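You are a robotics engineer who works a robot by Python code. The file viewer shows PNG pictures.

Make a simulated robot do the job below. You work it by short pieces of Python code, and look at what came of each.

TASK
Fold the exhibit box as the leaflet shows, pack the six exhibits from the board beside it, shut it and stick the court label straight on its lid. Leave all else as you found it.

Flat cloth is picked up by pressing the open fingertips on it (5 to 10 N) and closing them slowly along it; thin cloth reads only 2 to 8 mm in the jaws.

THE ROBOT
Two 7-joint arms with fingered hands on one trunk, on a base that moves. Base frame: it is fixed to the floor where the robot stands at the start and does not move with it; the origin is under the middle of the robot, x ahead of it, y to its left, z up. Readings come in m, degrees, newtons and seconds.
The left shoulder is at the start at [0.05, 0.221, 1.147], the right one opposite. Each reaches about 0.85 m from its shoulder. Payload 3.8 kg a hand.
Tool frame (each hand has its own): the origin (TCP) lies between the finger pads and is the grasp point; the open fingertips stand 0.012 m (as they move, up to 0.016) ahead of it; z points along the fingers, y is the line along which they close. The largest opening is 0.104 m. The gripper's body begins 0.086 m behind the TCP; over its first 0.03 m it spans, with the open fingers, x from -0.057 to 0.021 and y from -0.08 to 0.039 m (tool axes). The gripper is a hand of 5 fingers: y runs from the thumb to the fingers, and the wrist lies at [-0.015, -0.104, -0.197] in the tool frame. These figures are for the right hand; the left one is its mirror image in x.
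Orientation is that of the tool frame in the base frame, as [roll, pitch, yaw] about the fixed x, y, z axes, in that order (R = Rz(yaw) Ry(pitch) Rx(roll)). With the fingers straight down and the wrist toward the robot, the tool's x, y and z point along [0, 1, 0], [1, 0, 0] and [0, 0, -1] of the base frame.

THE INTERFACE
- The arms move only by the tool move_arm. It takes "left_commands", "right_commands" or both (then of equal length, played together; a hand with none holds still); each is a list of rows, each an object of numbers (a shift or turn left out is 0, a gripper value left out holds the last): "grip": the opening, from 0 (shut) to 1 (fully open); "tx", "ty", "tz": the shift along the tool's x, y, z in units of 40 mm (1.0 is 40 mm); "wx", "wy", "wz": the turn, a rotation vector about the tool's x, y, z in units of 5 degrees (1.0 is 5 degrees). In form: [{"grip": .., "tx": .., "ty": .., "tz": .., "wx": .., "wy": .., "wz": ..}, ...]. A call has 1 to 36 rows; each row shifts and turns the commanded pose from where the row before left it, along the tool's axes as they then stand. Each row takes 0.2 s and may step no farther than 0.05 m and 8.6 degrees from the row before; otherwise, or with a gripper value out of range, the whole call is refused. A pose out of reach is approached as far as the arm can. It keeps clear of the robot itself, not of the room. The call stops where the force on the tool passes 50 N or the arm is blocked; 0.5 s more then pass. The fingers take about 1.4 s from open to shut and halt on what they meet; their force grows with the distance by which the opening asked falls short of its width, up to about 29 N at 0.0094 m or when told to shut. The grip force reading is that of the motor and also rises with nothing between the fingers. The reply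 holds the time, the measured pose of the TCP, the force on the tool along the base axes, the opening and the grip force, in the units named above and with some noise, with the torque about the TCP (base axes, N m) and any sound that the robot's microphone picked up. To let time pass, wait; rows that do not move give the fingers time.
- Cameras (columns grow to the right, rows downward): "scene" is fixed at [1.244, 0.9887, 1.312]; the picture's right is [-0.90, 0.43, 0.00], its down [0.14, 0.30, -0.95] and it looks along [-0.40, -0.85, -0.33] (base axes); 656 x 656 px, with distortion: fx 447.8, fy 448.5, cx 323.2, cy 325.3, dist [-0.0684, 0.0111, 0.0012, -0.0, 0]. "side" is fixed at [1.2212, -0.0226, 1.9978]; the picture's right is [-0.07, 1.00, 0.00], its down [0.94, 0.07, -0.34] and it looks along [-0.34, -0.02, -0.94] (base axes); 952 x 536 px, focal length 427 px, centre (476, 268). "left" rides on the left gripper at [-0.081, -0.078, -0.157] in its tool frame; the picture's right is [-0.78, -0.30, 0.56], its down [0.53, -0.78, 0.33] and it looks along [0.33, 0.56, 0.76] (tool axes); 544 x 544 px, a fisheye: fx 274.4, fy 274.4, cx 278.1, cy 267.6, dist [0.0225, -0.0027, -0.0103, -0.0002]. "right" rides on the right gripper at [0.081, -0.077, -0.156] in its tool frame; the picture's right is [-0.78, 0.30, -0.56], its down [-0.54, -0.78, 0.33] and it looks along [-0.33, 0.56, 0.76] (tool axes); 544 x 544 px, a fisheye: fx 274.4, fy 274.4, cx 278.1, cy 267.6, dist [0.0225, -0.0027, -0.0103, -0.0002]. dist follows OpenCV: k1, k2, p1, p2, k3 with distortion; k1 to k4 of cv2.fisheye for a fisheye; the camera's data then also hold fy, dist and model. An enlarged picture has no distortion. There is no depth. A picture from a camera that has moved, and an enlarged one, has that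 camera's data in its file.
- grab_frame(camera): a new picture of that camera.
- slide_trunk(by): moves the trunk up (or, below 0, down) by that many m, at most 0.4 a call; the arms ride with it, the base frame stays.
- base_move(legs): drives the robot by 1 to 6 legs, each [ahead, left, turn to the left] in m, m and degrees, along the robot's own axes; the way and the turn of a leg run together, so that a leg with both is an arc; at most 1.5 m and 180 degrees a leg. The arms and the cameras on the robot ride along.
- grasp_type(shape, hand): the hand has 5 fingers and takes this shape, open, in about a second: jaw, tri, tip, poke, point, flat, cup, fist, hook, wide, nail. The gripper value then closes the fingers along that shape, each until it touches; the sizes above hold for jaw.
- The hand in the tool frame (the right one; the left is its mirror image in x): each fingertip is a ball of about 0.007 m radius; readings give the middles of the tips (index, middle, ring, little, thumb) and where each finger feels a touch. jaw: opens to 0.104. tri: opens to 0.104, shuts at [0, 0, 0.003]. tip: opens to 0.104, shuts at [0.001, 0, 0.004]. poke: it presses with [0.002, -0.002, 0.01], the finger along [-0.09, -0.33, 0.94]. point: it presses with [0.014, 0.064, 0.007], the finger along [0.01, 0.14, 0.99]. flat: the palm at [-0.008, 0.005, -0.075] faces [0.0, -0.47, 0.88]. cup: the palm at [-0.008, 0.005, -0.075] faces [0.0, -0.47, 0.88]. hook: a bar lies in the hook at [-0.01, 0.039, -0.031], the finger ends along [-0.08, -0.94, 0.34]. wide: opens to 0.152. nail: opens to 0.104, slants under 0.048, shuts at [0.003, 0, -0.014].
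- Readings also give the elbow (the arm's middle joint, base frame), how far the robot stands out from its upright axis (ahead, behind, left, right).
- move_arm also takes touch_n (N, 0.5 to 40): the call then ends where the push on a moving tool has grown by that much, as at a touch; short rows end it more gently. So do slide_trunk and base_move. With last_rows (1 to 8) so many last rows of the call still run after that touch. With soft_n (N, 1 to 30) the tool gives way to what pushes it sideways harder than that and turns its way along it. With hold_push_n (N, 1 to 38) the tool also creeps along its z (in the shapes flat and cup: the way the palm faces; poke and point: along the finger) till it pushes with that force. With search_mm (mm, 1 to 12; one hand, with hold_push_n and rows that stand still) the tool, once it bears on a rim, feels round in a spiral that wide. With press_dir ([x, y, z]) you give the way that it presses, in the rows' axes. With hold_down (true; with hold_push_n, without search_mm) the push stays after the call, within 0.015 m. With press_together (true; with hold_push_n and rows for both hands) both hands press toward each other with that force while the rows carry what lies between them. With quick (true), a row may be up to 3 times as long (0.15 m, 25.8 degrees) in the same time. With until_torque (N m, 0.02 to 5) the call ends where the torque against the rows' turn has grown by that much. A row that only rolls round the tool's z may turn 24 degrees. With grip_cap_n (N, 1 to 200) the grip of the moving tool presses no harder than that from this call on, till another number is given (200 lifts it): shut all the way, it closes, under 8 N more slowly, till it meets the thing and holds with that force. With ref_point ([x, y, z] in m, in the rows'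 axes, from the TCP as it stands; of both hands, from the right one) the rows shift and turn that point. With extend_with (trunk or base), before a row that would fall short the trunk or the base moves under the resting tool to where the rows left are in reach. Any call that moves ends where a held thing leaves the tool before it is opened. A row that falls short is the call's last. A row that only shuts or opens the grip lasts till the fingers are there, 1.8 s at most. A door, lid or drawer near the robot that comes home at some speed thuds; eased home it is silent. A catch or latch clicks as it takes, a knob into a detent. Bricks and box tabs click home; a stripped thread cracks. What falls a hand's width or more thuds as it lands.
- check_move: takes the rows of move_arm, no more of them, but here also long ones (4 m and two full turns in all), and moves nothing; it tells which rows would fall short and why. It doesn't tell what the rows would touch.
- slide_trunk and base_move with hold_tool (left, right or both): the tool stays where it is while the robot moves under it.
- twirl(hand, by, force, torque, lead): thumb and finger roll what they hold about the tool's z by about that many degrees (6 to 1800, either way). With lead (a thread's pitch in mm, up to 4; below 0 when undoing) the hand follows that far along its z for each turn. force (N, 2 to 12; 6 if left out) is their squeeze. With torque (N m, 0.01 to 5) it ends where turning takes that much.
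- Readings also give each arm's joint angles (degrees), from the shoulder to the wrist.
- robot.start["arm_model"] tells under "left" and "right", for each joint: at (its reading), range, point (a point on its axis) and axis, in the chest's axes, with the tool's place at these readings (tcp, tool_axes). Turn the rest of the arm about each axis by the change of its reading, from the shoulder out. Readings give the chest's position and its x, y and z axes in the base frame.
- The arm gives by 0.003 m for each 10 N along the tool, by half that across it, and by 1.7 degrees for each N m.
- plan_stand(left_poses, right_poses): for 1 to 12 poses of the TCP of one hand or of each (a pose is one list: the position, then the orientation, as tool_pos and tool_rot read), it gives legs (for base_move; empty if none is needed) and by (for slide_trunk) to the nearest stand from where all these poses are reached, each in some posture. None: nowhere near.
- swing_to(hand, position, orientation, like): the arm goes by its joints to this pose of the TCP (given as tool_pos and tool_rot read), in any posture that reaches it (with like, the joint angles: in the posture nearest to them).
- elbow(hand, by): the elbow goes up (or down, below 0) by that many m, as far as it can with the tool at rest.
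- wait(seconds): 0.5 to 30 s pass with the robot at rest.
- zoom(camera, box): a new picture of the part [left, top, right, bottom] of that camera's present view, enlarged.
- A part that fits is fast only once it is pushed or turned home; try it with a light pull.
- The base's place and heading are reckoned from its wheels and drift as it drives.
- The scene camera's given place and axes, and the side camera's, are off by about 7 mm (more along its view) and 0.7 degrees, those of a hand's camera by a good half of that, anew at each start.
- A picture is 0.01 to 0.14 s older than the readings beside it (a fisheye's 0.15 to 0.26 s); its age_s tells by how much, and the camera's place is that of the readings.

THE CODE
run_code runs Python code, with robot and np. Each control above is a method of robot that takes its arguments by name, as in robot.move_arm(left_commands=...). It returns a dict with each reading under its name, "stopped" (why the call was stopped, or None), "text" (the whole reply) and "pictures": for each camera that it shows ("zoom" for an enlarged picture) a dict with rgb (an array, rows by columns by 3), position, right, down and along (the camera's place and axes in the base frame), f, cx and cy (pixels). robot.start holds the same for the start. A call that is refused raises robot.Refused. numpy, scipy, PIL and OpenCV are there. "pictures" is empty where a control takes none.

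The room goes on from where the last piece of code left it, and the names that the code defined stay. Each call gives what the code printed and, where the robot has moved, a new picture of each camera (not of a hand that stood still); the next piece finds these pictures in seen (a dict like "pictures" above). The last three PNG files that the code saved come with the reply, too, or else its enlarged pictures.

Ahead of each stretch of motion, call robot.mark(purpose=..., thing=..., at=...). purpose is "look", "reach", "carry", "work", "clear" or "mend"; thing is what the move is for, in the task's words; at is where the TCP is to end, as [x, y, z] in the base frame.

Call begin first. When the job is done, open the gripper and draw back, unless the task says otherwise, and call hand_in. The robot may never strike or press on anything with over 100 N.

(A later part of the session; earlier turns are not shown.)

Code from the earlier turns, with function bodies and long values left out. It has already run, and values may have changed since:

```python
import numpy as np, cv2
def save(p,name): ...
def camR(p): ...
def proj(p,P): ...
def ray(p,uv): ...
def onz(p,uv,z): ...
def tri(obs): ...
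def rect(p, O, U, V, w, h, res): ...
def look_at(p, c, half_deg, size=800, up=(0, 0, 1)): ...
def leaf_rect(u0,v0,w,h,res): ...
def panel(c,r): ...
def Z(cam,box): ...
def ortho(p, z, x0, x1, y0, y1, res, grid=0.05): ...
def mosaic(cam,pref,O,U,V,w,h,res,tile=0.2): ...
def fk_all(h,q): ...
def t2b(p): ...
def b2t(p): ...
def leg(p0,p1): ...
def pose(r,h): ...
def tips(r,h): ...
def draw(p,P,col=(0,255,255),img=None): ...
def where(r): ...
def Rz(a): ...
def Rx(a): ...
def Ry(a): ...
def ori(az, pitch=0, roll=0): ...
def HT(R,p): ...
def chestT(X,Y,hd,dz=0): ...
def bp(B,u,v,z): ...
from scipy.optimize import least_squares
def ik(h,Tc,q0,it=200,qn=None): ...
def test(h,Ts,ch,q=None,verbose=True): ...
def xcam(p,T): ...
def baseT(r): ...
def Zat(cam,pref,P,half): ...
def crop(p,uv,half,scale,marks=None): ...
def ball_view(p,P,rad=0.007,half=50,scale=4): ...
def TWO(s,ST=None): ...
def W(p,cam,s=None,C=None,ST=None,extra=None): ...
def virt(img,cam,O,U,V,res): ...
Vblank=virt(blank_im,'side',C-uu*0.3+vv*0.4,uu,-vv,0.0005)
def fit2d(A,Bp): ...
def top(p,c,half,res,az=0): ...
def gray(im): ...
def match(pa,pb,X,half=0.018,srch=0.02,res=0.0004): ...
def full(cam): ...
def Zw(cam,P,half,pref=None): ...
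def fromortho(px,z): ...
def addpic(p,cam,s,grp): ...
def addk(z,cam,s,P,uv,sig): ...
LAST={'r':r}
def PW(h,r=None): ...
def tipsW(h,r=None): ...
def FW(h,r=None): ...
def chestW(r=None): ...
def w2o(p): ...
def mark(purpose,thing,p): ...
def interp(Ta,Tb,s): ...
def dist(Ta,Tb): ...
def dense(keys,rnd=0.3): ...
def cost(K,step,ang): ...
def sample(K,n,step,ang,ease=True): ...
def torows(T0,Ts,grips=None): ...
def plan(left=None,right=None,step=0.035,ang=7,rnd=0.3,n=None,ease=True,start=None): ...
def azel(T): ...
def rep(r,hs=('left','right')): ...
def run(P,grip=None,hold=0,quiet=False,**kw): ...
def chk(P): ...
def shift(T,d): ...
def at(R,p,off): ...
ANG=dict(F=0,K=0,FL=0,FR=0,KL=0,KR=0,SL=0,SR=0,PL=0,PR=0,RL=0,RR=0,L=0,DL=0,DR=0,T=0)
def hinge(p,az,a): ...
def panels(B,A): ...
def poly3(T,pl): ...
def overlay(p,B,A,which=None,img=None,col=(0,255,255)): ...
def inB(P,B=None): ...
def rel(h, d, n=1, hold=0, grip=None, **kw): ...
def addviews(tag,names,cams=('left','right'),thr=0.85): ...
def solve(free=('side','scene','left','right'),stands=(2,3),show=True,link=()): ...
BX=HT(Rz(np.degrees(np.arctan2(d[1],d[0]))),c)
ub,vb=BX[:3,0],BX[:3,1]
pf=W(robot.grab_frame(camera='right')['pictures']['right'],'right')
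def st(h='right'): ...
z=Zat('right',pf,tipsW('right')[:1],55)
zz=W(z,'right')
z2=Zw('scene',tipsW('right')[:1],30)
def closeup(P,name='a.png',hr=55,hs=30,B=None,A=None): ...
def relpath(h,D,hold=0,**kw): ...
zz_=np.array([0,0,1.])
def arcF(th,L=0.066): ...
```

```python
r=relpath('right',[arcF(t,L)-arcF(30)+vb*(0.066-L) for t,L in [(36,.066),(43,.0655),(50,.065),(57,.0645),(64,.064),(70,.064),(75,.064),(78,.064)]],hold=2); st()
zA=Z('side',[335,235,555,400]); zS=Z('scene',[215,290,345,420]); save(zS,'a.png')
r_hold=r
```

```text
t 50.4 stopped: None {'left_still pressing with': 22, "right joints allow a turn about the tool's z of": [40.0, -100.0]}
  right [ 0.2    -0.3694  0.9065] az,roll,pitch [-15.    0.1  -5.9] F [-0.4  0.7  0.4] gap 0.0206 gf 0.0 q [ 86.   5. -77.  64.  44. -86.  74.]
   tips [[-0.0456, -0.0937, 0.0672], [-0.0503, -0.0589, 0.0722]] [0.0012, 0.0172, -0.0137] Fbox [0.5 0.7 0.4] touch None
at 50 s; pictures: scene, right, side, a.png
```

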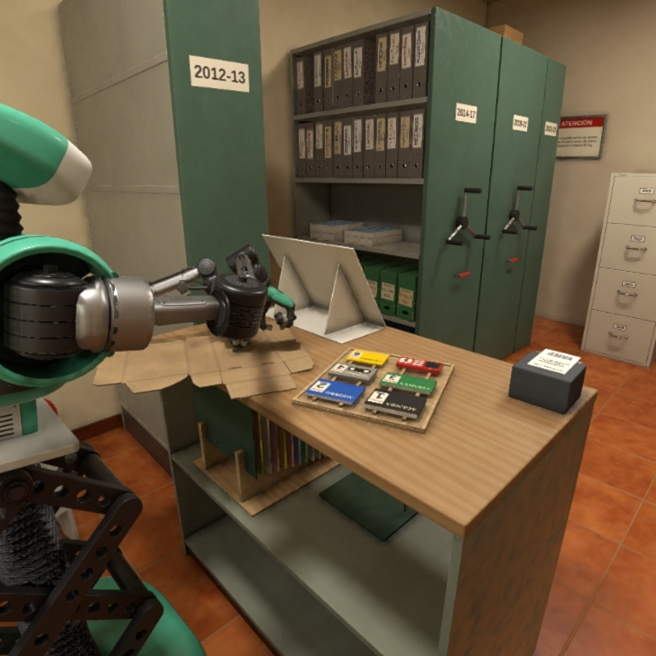

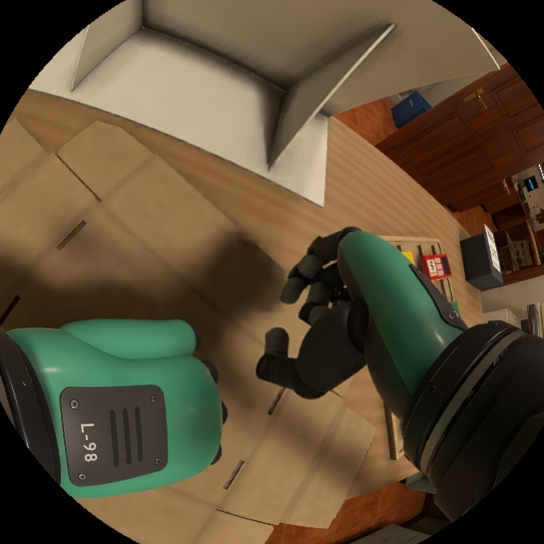

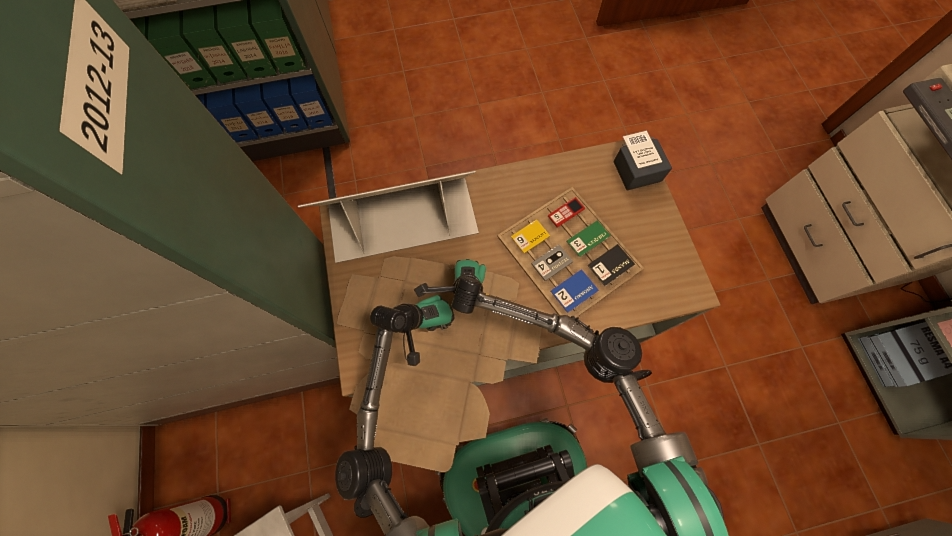

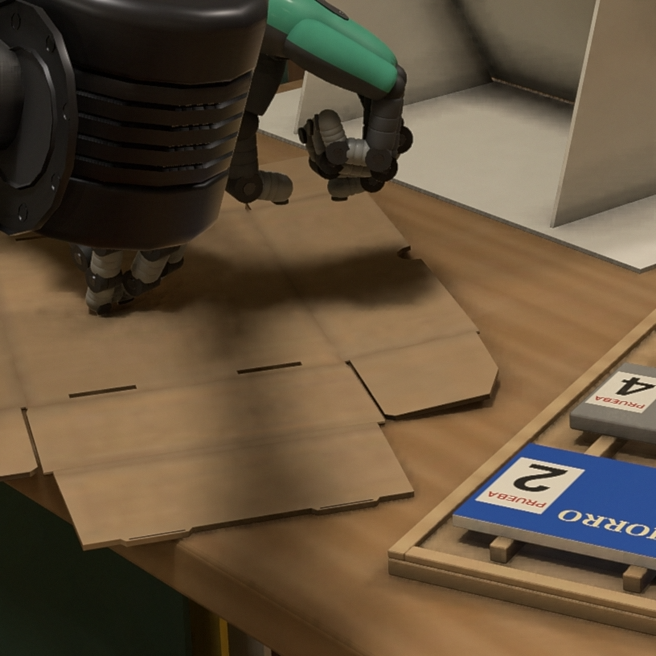

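```python
BX0=BX.copy(); REFB=W(Vblank,'side')
FEAT=[(.1175,.042),(.1175,-.042),(-.1175,.042),(-.1175,-.042),(.124,.08),(-.124,.08),(.124,-.08),(-.124,-.08)]
def patchB(p,B,uv,half,res=0.0004):
    n=int(2*half/res); return gray(rect(p,bp(B,uv[0]-half,uv[1]+half,0),B[:3,0],-B[:3,1],n,n,res))
def fitpose(pics,B,feats=FEAT[:4],srch=0.02,thr=0.75,half=0.02,verbose=True):
    A=[];Bp=[]
    for p in pics:
        for f in feats:
            a=cv2.GaussianBlur(patchB(REFB,BX0,f,half),(0,0),1.2); b=cv2.GaussianBlur(patchB(p,B,f,half+srch),(0,0),1.2)
            a=a-cv2.GaussianBlur(a,(0,0),10); b=b-cv2.GaussianBlur(b,(0,0),10)
            m=cv2.matchTemplate(b,a,cv2.TM_CCOEFF_NORMED); j,i=np.unravel_index(m.argmax(),m.shape)
            if m[j,i]>thr:
                d=np.array([i*0.0004-srch,srch-j*0.0004]); A.append(f); Bp.append(np.array(f)+d)
                if verbose: print('  ',p.get('cam'),f,'%.2f'%m[j,i],np.round(d*1000,1))
    if len(A)<2: print('too few'); return B
    x,res=fit2d(A,Bp); Bn=B@HT(Rz(np.degrees(x[2])),[x[0],x[1],0]); print('pose',np.round(Bn[:3,3],4),'az %.2f'%np.degrees(np.arctan2(Bn[1,0],Bn[0,0])),'res',np.abs(res).max())
    return Bn
def fitang(picks,B,A,names,freeB=False):
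    # picks: (picture, panel, (x,y) in the panel, pixel)
    def f(x):
        a=dict(A); a.update(zip(names,x)); Bn=B@HT(Rz(x[-1]),[x[-3]/1000,x[-2]/1000,0]) if freeB else B
        P=panels(Bn,a); out=[]
        for p,n,xy,uv in picks:
            X=(P[n][0]@[xy[0],xy[1],xy[2] if len(xy)>2 else 0,1])[:3]; out.append(np.cross(ray(p,uv),X-p['position'])*1000)
        return np.concatenate(out)
    s=least_squares(f,[A[n] for n in names]+([0,0,0] if freeB else [])); a=dict(A); a.update(zip(names,[float(v) for v in s.x]))
    print({n:round(a[n],1) for n in names},'res mm',np.round(np.linalg.norm(s.fun.reshape(-1,3),axis=1),1),np.round(s.x[-3:],2) if freeB else '')
    return (a,B@HT(Rz(s.x[-1]),[s.x[-3]/1000,s.x[-2]/1000,0])) if freeB else a
pr=W(seen['right'],'right')
zr=[W(Zat('right',pr,[bp(BX,*f,0)],60),'right') for f in FEAT[:4]]
BX=fitpose([W(zA,'side')]+zr,BX,FEAT[:6])
pS=W(zS,'scene'); ANG['F']=4
ANG=fitang([(pS,'F',(.0728,-.121),(479,332)),(pS,'FR',(.075,.055),(497,366))],BX,ANG,['F'])
save(overlay(pS,BX,ANG),'a.png'); save(overlay(W(zA,'side'),BX,ANG),'b.png')
```

```text
side (0.1175, -0.042) 0.92 [-0.4  1.2]
   side (-0.1175, 0.042) 0.93 [0.8 4.8]
   side (-0.124, 0.08) 0.98 [1.2 5.2]
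   right (0.1175, -0.042) 0.83 [-3.2  2.4]
   right (0.1175, -0.042) 0.95 [-3.2  2.4]
   right (0.124, 0.08) 1.00 [-19.2   5.2]
   right (-0.1175, 0.042) 0.76 [-2.4  5.2]
   right (-0.124, 0.08) 0.96 [-1.6  5.6]
pose [ 0.145  -0.2958  0.8512] az 66.48 res 0.0159
{'F': 10.5} res mm [6.8 9.5]
at 50 s; pictures: a.png, b.png
```

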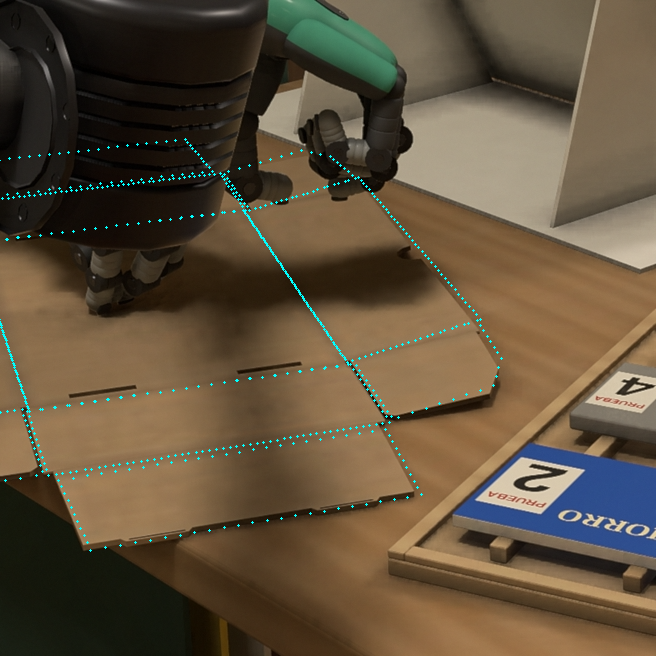

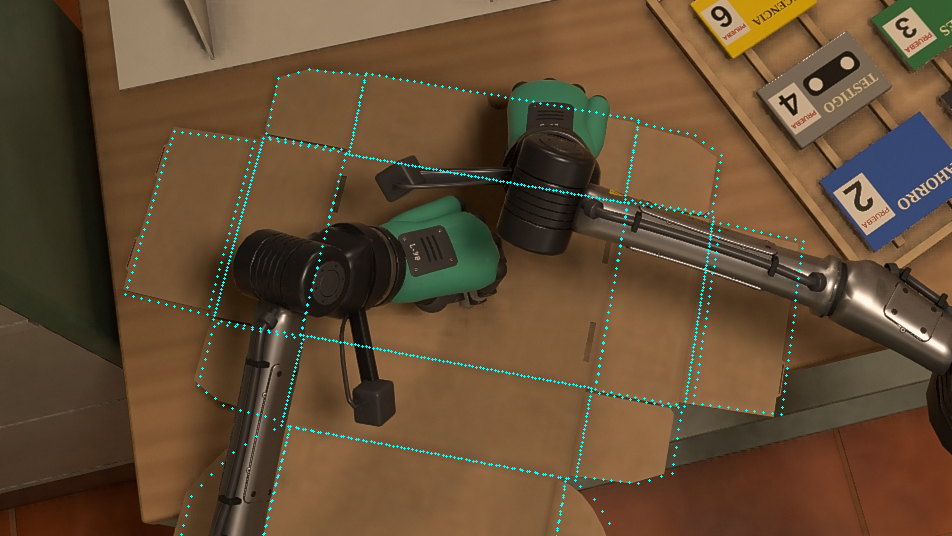

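```python
def inimg(p,P,m=3):
    uv=proj(p,P); H_,W_=p['rgb'].shape[:2]; return bool(((uv[:,0]>m)&(uv[:,0]<W_-m)&(uv[:,1]>m)&(uv[:,1]<H_-m)).all() and ((np.atleast_2d(P)-p['position'])@p['along']>0).all())
def fitpose(pics,B,feats=FEAT[:4],srch=0.015,thr=0.8,half=0.02,verbose=True):
    A=[];Bp=[]
    for p in pics:
        for f in feats:
            if not inimg(p,[bp(B,f[0]+a,f[1]+b,0) for a in(-half,half) for b in(-half,half)]): continue
            a=cv2.GaussianBlur(patchB(REFB,BX0,f,half),(0,0),1.2); b=cv2.GaussianBlur(patchB(p,B,f,half+srch),(0,0),1.2)
            a=a-cv2.GaussianBlur(a,(0,0),10); b=b-cv2.GaussianBlur(b,(0,0),10)
            m=cv2.matchTemplate(b,a,cv2.TM_CCOEFF_NORMED); j,i=np.unravel_index(m.argmax(),m.shape)
            if thr<m[j,i]<0.995:
                d=np.array([i*0.0004-srch,srch-j*0.0004]); A.append(f); Bp.append(np.array(f)+d)
                if verbose: print('  ',p.get('cam'),f,'%.2f'%m[j,i],np.round(d*1000,1))
    if len(A)<2: print('too few'); return B
    while True:
        x,res=fit2d(A,Bp); e=np.linalg.norm(res,axis=1)
        if e.max()<0.003 or len(A)<=2: break
        k=e.argmax(); A.pop(k); Bp.pop(k)
    Bn=B@HT(Rz(np.degrees(x[2])),[x[0],x[1],0]); print('pose',np.round(Bn[:3,3],4),'az %.2f'%np.degrees(np.arctan2(Bn[1,0],Bn[0,0])),'res',np.abs(res).max(),len(A))
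    return Bn
BX=fitpose([W(zA,'side')],BX0,FEAT)
ANG=fitang([(pS,'F',(.0728,-.121),(479,332)),(pS,'FR',(.075,.055),(497,366))],BX,ANG,['F'])
save(overlay(pS,BX,ANG),'a.png')
```

```text
side (0.1175, -0.042) 0.92 [-0.2  1.4]
   side (-0.1175, 0.042) 0.94 [1. 5.]
   side (-0.124, 0.08) 0.96 [1.  5.4]
   side (0.124, -0.08) 0.96 [-0.6  1. ]
pose [ 0.1473 -0.2925  0.8512] az 65.81 res 0.0005 4
{'F': 9.5} res mm [ 6.5 10.2]
at 50 s; pictures: a.png
```

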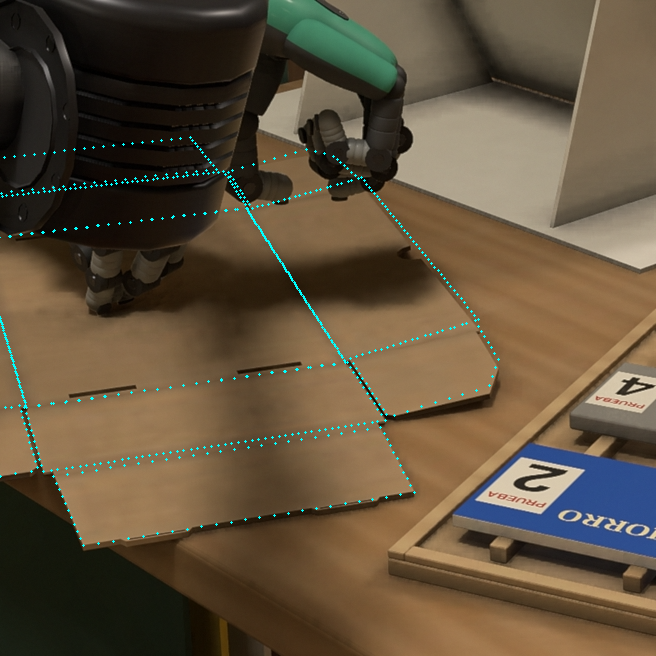

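```python
ANG['F']=4.5; ub,vb=BX[:3,0],BX[:3,1]
POKE=np.array([0.0015,0.0011,0.0031])
mark('mend','exhibit box front wall',bp(BX,-0.068,-0.166,0.008))
r=robot.grasp_type(shape='poke',hand='right'); LAST['r']=r
Rr=ori(12)
P=plan(right=[at(Rr,bp(BX,-0.068,-0.165,0.065),POKE),at(Rr,bp(BX,-0.068,-0.166,0.014),POKE)],step=0.025); r=run(P,grip={'right':0.0}); st()
r=rel('right',[0,0,-0.012],n=10,touch_n=2); st()
r=rel('right',vb*0.016,n=10,touch_n=3.5); st(); closeup(tipsW('right')[:1])
```

```text
t 54.1 stopped: None {'left_still pressing with': 22, "right joints allow a turn about the tool's z of": [50.0, -50.0]}
  right [ 0.2688 -0.4239  0.8695] az,roll,pitch [11.8 -0.2 -0. ] F [ 1.4 -0.  -0.4] gap 0.0 gf 0.1 q [ 83.  14. -77.  58.  49. -60.  40.]
   tips [[-0.0671, -0.1643, 0.0146], [-0.067, -0.1582, 0.0596]] [0.0026, 0.0014, 0.0037] Fbox [ 0.6 -1.3 -0.4] touch None
t 56.4 stopped: stopped in row 9 (right hand): the force on the tool changed by as much as was asked; the commanded pose now lies on the row's line, as far along as the tool got {'left_still pressing with': 22, "right joints allow a turn about the tool's z of": [50.0, -50.0], 'stopped in row 9 (right hand)': "the force on the tool changed by as much as was asked; the commanded pose now lies on the row's line, as far along as the tool got"}
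  right [ 0.2704 -0.4253  0.8619] az,roll,pitch [11.7 -0.2 -0. ] F [ 0.6  0.4 -0.4] gap 0.0 gf 0.1 q [ 82.  13. -77.  57.  49. -60.  40.]
   tips [[-0.0677, -0.1663, 0.007], [-0.0676, -0.1603, 0.052]] [0.0026, 0.0014, 0.0037] Fbox [ 0.6 -0.4 -0.4] touch None
t 58.9 stopped: stopped in row 10 (right hand): the force on the tool changed by as much as was asked; the commanded pose now lies on the row's line, as far along as the tool got {'left_still pressing with': 22, 'right_touch': [[0.0053, -0.0027, 0.0039], None, None, None, None], "right joints allow a turn about the tool's z of": [60.0, -60.0], 'stopped in row 10 (right hand)': "the force on the tool changed by as much as was asked; the commanded pose now lies on the row's line, as far along as the tool got"}
  right [ 0.2599 -0.4209  0.8627] az,roll,pitch [11.7 -0.3 -0.2] F [ 1.5 -1.3 -0.6] gap 0.0 gf 0.1 q [ 82.  15. -77.  61.  48. -61.  42.]
   tips [[-0.0681, -0.155, 0.0078], [-0.0677, -0.149, 0.0528]] [0.0026, 0.0014, 0.0037] Fbox [-0.6 -1.9 -0.6] touch [[0.0053, -0.0027, 0.0039], None, None, None, None]
at 59 s; pictures: scene, right, side, a.png
```

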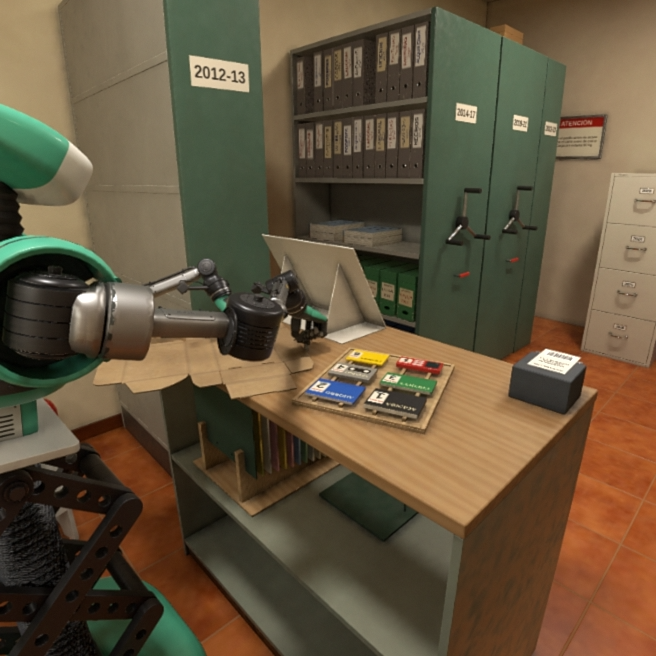

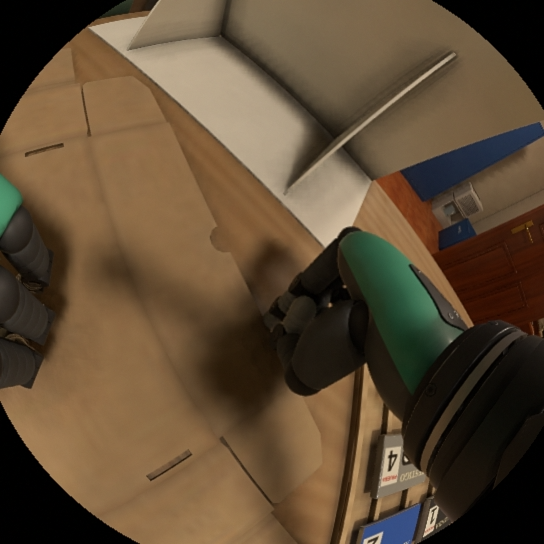

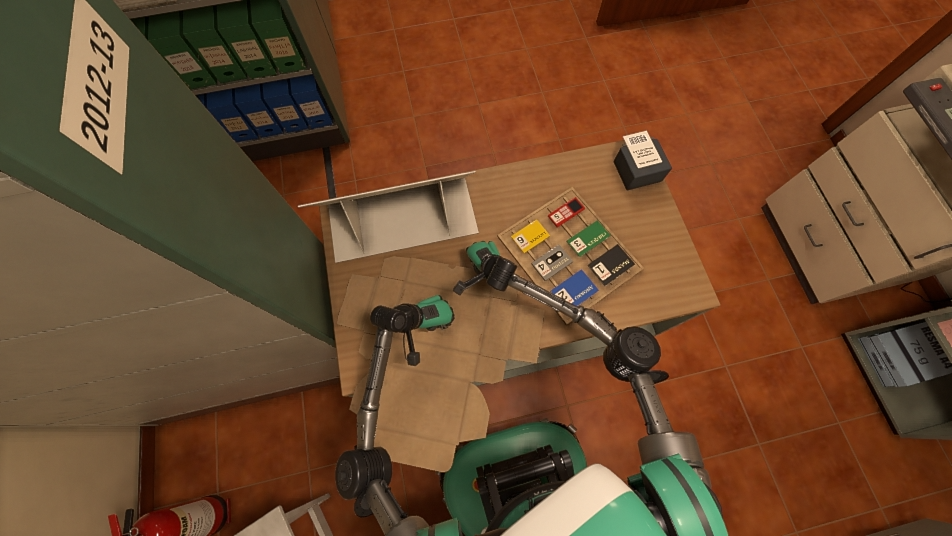

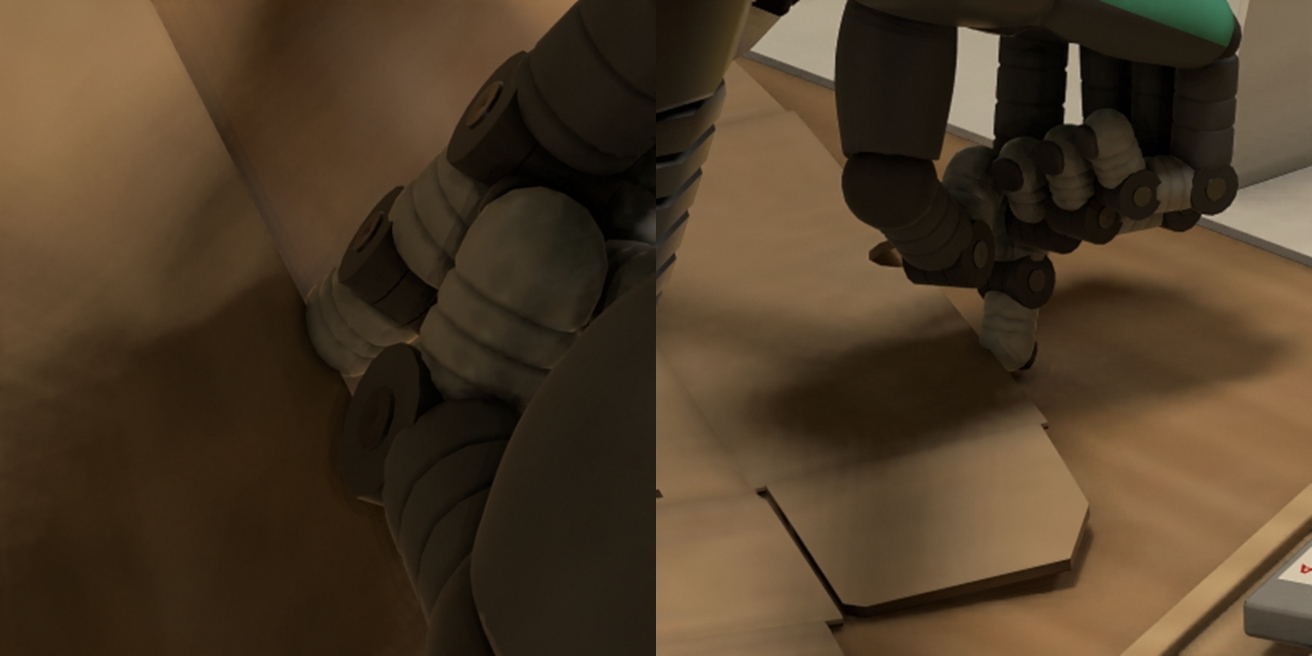

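```python
def cF(th):
    t=np.radians(th); d=np.array([-np.cos(t),np.sin(t)]); n=np.array([-np.sin(t),-np.cos(t)])
    a=0.0685*d+[-0.005,0.0005]; b=0.059*d+0.0055*n
    s=np.clip((th-40)/45,0,1); p=a*(1-s)+b*s
    return bp(BX,-0.068,-0.078+p[0],p[1]+0.001)
mark('work','exhibit box front wall',cF(114))
c0=tipsW('right')[0]
r=relpath('right',[cF(t)-c0 for t in [6.2,7,10,15,21,28,36,44,52,60,68,76,84,92,99,105,110,114]],hold=2); st()
def view(name='a.png',B=None,A=None,half=0.2):
    B=BX if B is None else B; A=ANG if A is None else A
    c=B[:3,3]+[0,0,0.03]; a=W(Zw('side',c,427*half/1.15*0.8),'side'); b=W(Zw('scene',c,448*half/1.25),'scene'); return a,b
zA,zS=view(); save(np.hstack([cv2.resize(zA['rgb'],(1165,656)),zS['rgb']]),'a.png')
```

```text
t 62.9 stopped: None {'left_still pressing with': 22, "right joints allow a turn about the tool's z of": [90.0, -100.0]}
  right [ 0.172  -0.3813  0.9104] az,roll,pitch [11.7 -0.3 -0.2] F [ 0.3 -0.5  0.3] gap 0.0 gf 0.0 q [ 83.  20. -77.  86.  45. -76.  57.]
   tips [[-0.068, -0.0585, 0.0555], [-0.0677, -0.0526, 0.1005]] [0.0026, 0.0014, 0.0037] Fbox [-0.3 -0.5  0.3] touch None
at 63 s; pictures: scene, right, side, a.png
```

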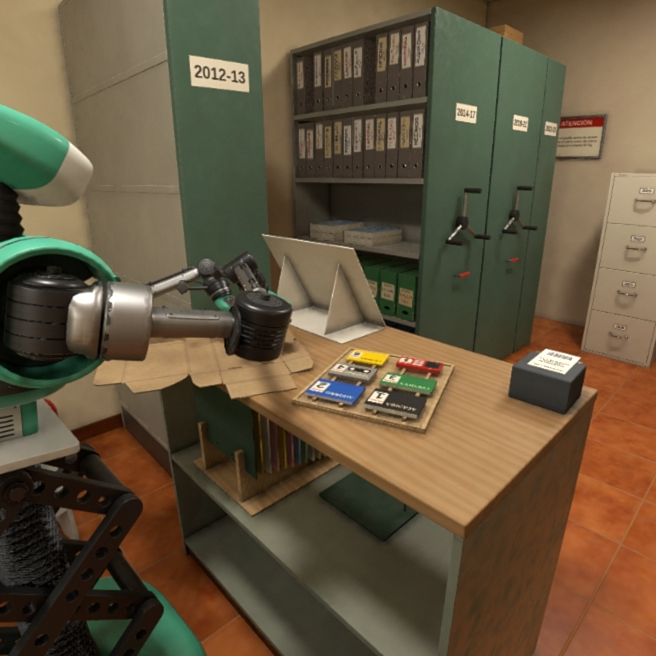

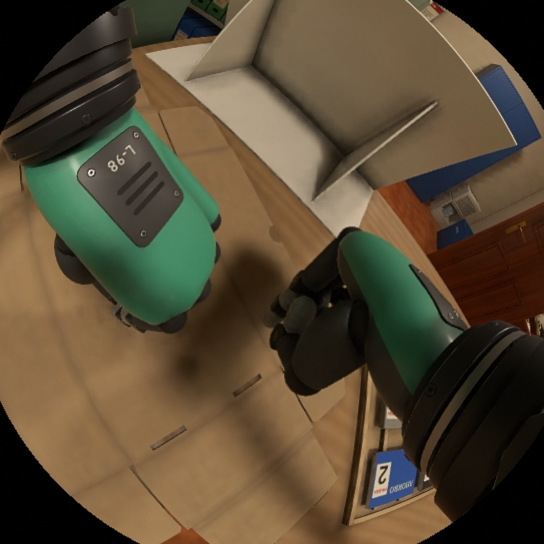

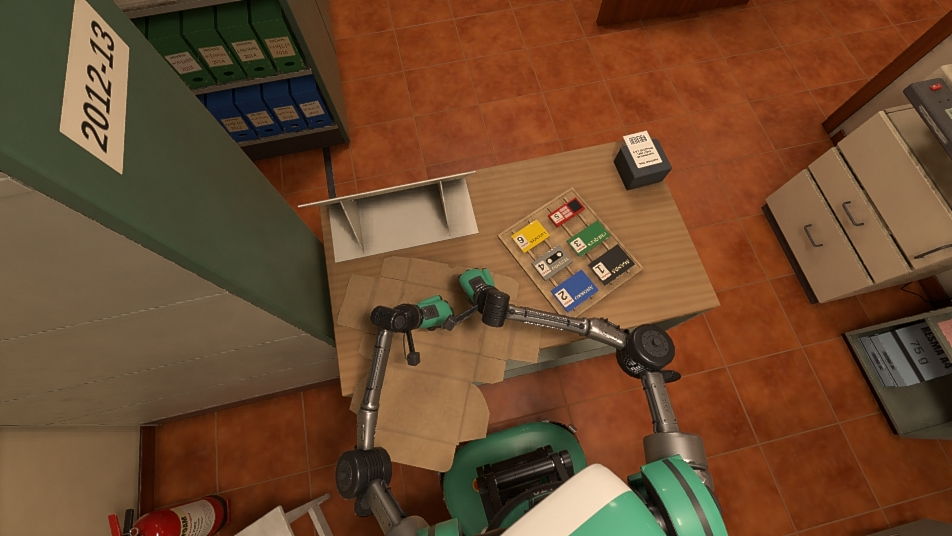

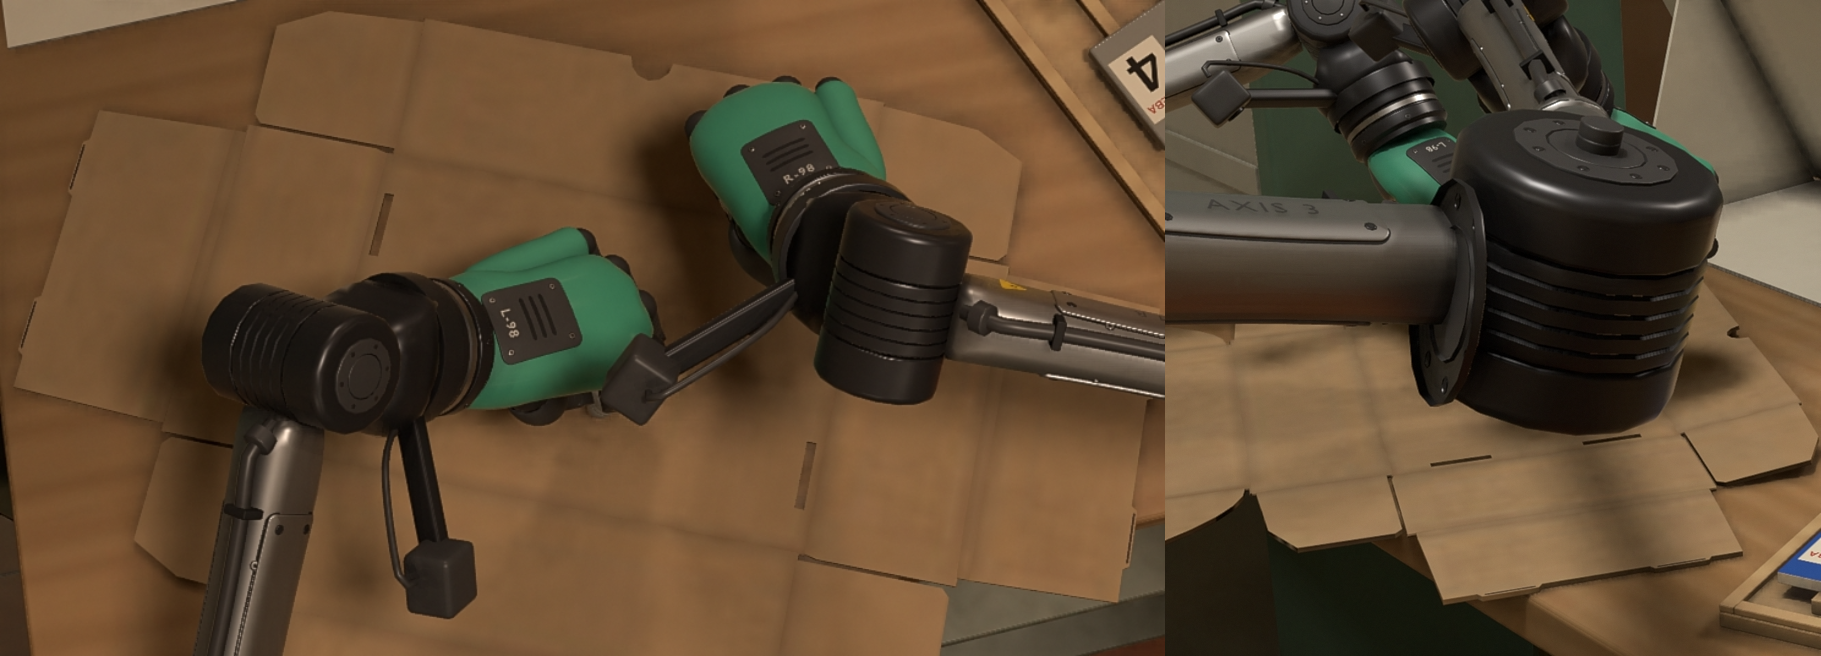

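```python
BX=fitpose([zA],BX,FEAT,verbose=False); ub,vb=BX[:3,0],BX[:3,1]
mark('mend','exhibit box front wall',bp(BX,-0.055,-0.160,0.007))
r=rel('left',[0,0,0],n=3,hold_push_n=30,hold_down=True)
POKE=np.array(r['right_fingertips'][0])
P=plan(right=[at(Rr,bp(BX,-0.06,-0.163,0.055),POKE),at(Rr,bp(BX,-0.058,-0.163,0.010),POKE)],step=0.025); r=run(P); st()
r=rel('right',[0,0,-0.0045],n=3); st()
r=rel('right',vb*0.011,n=5,hold=1); st(); closeup(tipsW('right')[:1])
```

```text
pose [ 0.1471 -0.2927  0.8512] az 65.77 res 0.0002 4
t 63.8 stopped: None {'left_still pressing with': 30, "left joints allow a turn about the tool's z of": [90.0, -130.0]}
  left [ 0.1202 -0.2905  0.8644] az,roll,pitch [-79.8   0.3   0.5] F [-2.2 -0.8 28.5] gap 0.0 gf 28.8 q [ 55.  29. -37.  82.  78. -84. -52.]
t 66.5 stopped: None {'left_still pressing with': 30, "right joints allow a turn about the tool's z of": [50.0, -50.0]}
  right [ 0.271  -0.4134  0.8644] az,roll,pitch [12.   0.1 -0.1] F [0.5 0.1 0.3] gap 0.0 gf 0.1 q [ 82.  11. -76.  55.  49. -59.  39.]
   tips [[-0.0563, -0.1621, 0.0095], [-0.0564, -0.1563, 0.0545]] [0.0026, 0.0014, 0.0037] Fbox [ 0.3 -0.5  0.3] touch None
t 67.3 stopped: None {'left_still pressing with': 30, 'right_touch': [[0.0049, 0.0041, 0.0102], None, None, None, None], "right joints allow a turn about the tool's z of": [50.0, -50.0]}
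  right [ 0.2719 -0.4145  0.8608] az,roll,pitch [12.3  0.3 -0. ] F [ 0.9 -0.   2.3] gap 0.0 gf 0.0 q [ 82.  11. -76.  55.  49. -59.  39.]
   tips [[-0.0569, -0.1633, 0.0059], [-0.0571, -0.1575, 0.0509]] [0.0026, 0.0014, 0.0037] Fbox [ 0.4 -0.8  2.3] touch [[0.0049, 0.0041, 0.0102], None, None, None, None]
t 68.8 stopped: None {'left_still pressing with': 30, 'right_touch': [[0.0052, 0.0006, 0.0062], None, None, None, None], "right joints allow a turn about the tool's z of": [50.0, -50.0]}
  right [ 0.2617 -0.4108  0.8612] az,roll,pitch [12.   0.   0.1] F [ 3.5 -1.3  1.9] gap 0.0 gf 0.0 q [ 81.  12. -76.  58.  48. -60.  41.]
   tips [[-0.0576, -0.1537, 0.0065], [-0.0578, -0.1465, 0.0513]] [0.002, 0.0024, 0.0035] Fbox [ 0.3 -3.7  1.9] touch [[0.0052, 0.0006, 0.0062], None, None, None, None]
at 69 s; pictures: scene, right, side, a.png
```

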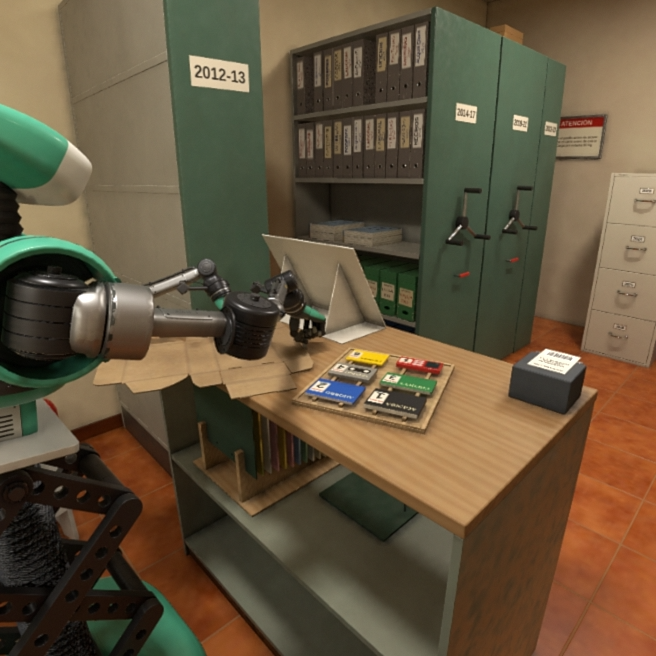

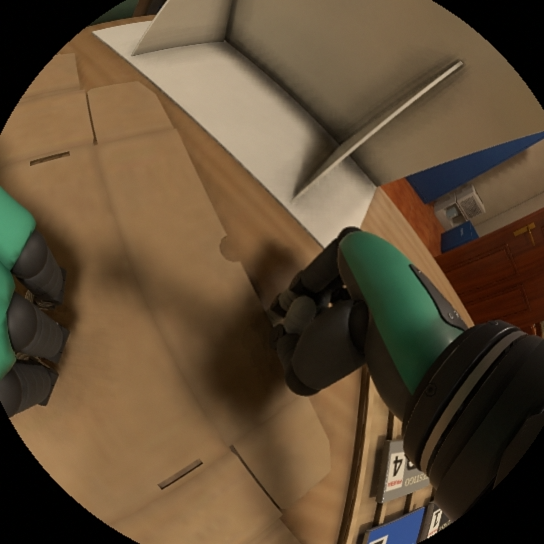

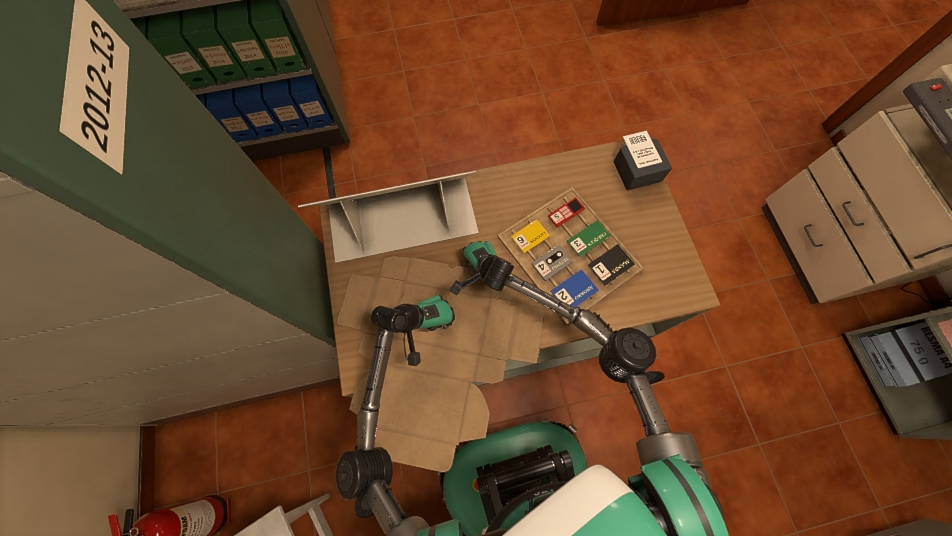

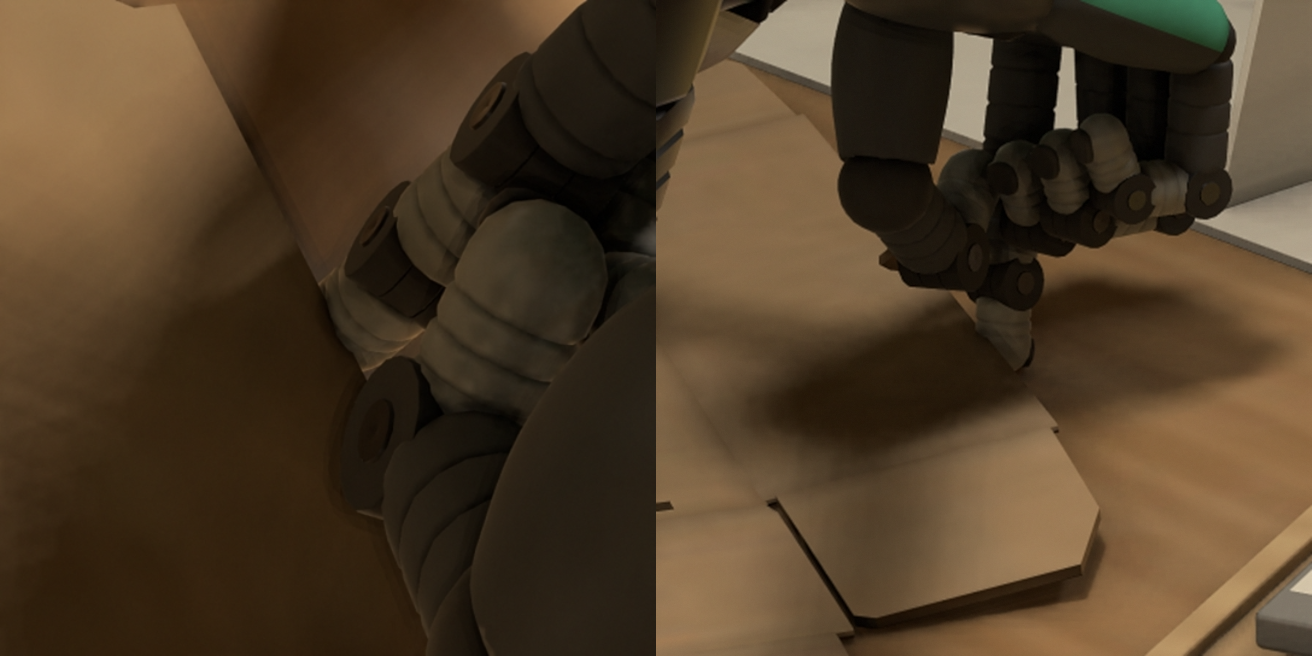

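```python
mark('work','exhibit box front wall',bp(BX,-0.058,-0.055,0.06))
r=rel('right',vb*0.006+zz_*0.0008,n=3,hold=2); st()
F=BX[:3,:3].T@FW('right')
if F[1]>-10.5:
    r=rel('right',vb*min(0.005,(12+F[1])/1500),n=2,hold=2); st()
L_=0.064
r=relpath('right',[arcF(t,L_)-arcF(6,L_) for t in [8,11,15,20,25,30]],hold=2); st(); closeup(tipsW('right')[:1],hs=40)
```

```text
t 70.3 stopped: None {'left_still pressing with': 30, 'right_touch': [[0.0041, 0.0023, 0.0049], None, None, None, None], "right joints allow a turn about the tool's z of": [50.0, -50.0]}
  right [ 0.2602 -0.4112  0.8612] az,roll,pitch [11.8  0.   0.1] F [ 8.8 -5.7  2.4] gap 0.0 gf 0.1 q [ 81.  13. -76.  60.  47. -61.  42.]
   tips [[-0.0585, -0.1532, 0.0061], [-0.0588, -0.1454, 0.0513]] [0.0018, 0.003, 0.0039] Fbox [ -1.6 -10.4   2.4] touch [[0.0041, 0.0023, 0.0049], None, None, None, None]
t 71.5 stopped: None {'left_still pressing with': 30, 'right_touch': [[0.0039, 0.0009, 0.0035], None, None, None, None], "right joints allow a turn about the tool's z of": [50.0, -60.0]}
  right [ 0.2602 -0.4114  0.8612] az,roll,pitch [11.8 -0.1  0.2] F [12.8 -5.7  1.5] gap 0.0 gf 0.0 q [ 81.  13. -76.  60.  47. -61.  42.]
   tips [[-0.0587, -0.1532, 0.0061], [-0.059, -0.1453, 0.0513]] [0.0018, 0.003, 0.0039] Fbox [  0.1 -14.    1.5] touch [[0.0039, 0.0009, 0.0035], None, None, None, None]
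t 73.2 stopped: None {'left_still pressing with': 30, 'right_touch': [[0.0034, 0.0011, 0.0014], None, None, None, None], "right joints allow a turn about the tool's z of": [60.0, -60.0]}
  right [ 0.2521 -0.4082  0.8868] az,roll,pitch [11.7  0.   0.1] F [12.7 -4.9  2.4] gap 0.0 gf 0.0 q [ 83.  14. -75.  64.  47. -64.  43.]
   tips [[-0.0591, -0.1445, 0.0317], [-0.0594, -0.1368, 0.0769]] [0.0018, 0.003, 0.0039] Fbox [  0.7 -13.6   2.4] touch [[0.0034, 0.0011, 0.0014], None, None, None, None]
at 73 s; pictures: scene, right, side, a.png
```

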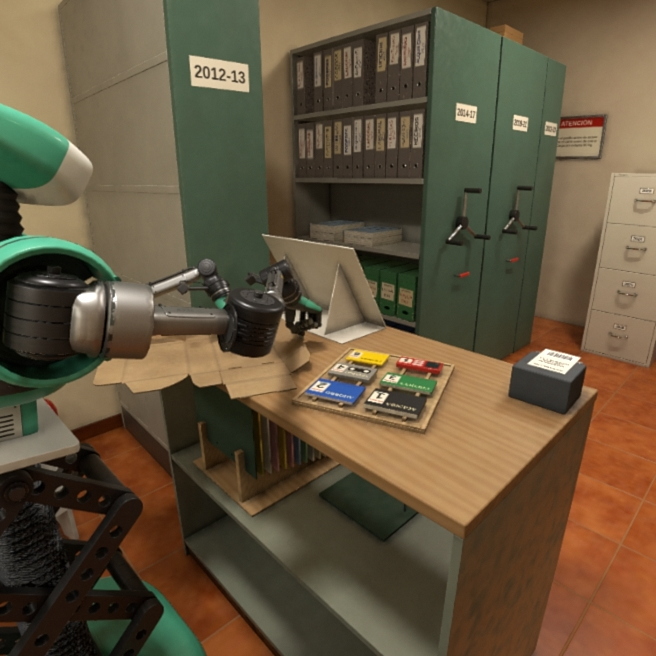

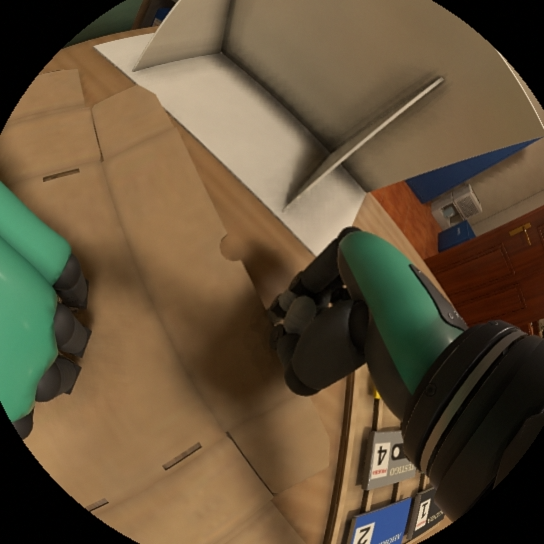

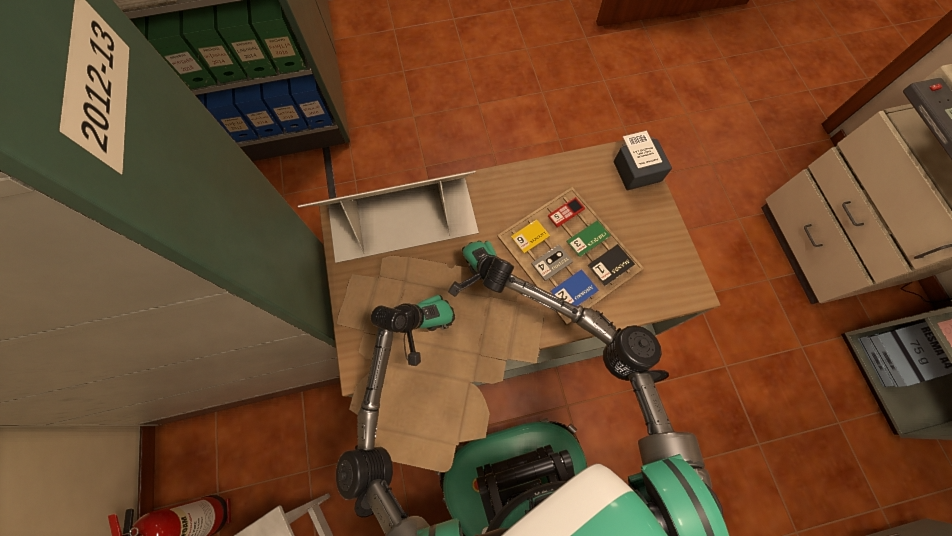

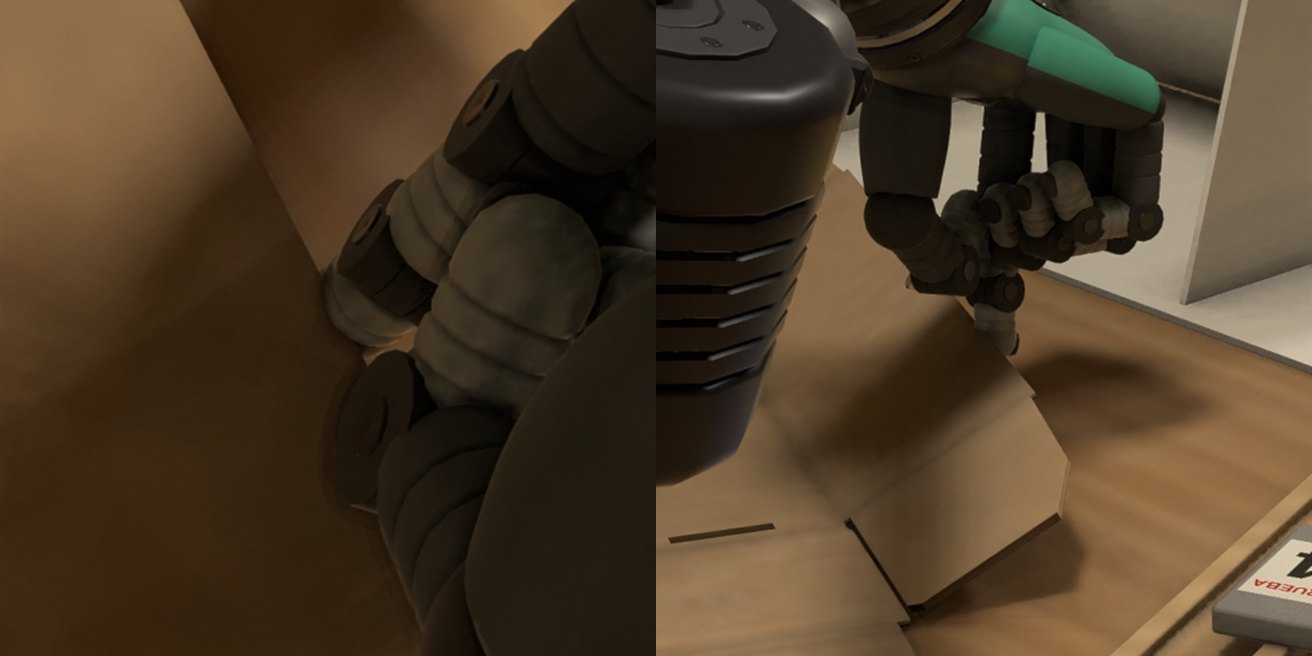

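```python
def polF(a,R): t=np.radians(a); return -vb*R*np.cos(t)+zz_*R*np.sin(t)
seq=[(34,.066),(41,.0655),(48,.065),(56,.064),(64,.063),(72,.062),(80,.061),(88,.0605),(96,.06),(103,.06),(108,.06),(111,.06)]
r=relpath('right',[polF(a,R)-polF(28.5,.0665) for a,R in seq],hold=2); st()
zA,zS=view(); save(np.hstack([cv2.resize(zA['rgb'],(1165,656)),zS['rgb']]),'a.png')
```

```text
t 76.1 stopped: None {'left_still pressing with': 30, 'right_touch': [[0.0041, 0.0002, 0.0048], None, None, None, None], "right joints allow a turn about the tool's z of": [80.0, -100.0]}
  right [ 0.1767 -0.3732  0.9119] az,roll,pitch [12.  0. -0.] F [ 2.5 -2.   2.7] gap 0.0 gf 0.1 q [ 83.  18. -76.  84.  44. -75.  56.]
   tips [[-0.0581, -0.0614, 0.0568], [-0.0584, -0.0537, 0.102]] [0.0018, 0.003, 0.0039] Fbox [-0.8 -3.1  2.7] touch [[0.0041, 0.0002, 0.0048], None, None, None, None]
at 76 s; pictures: scene, right, side, a.png
```

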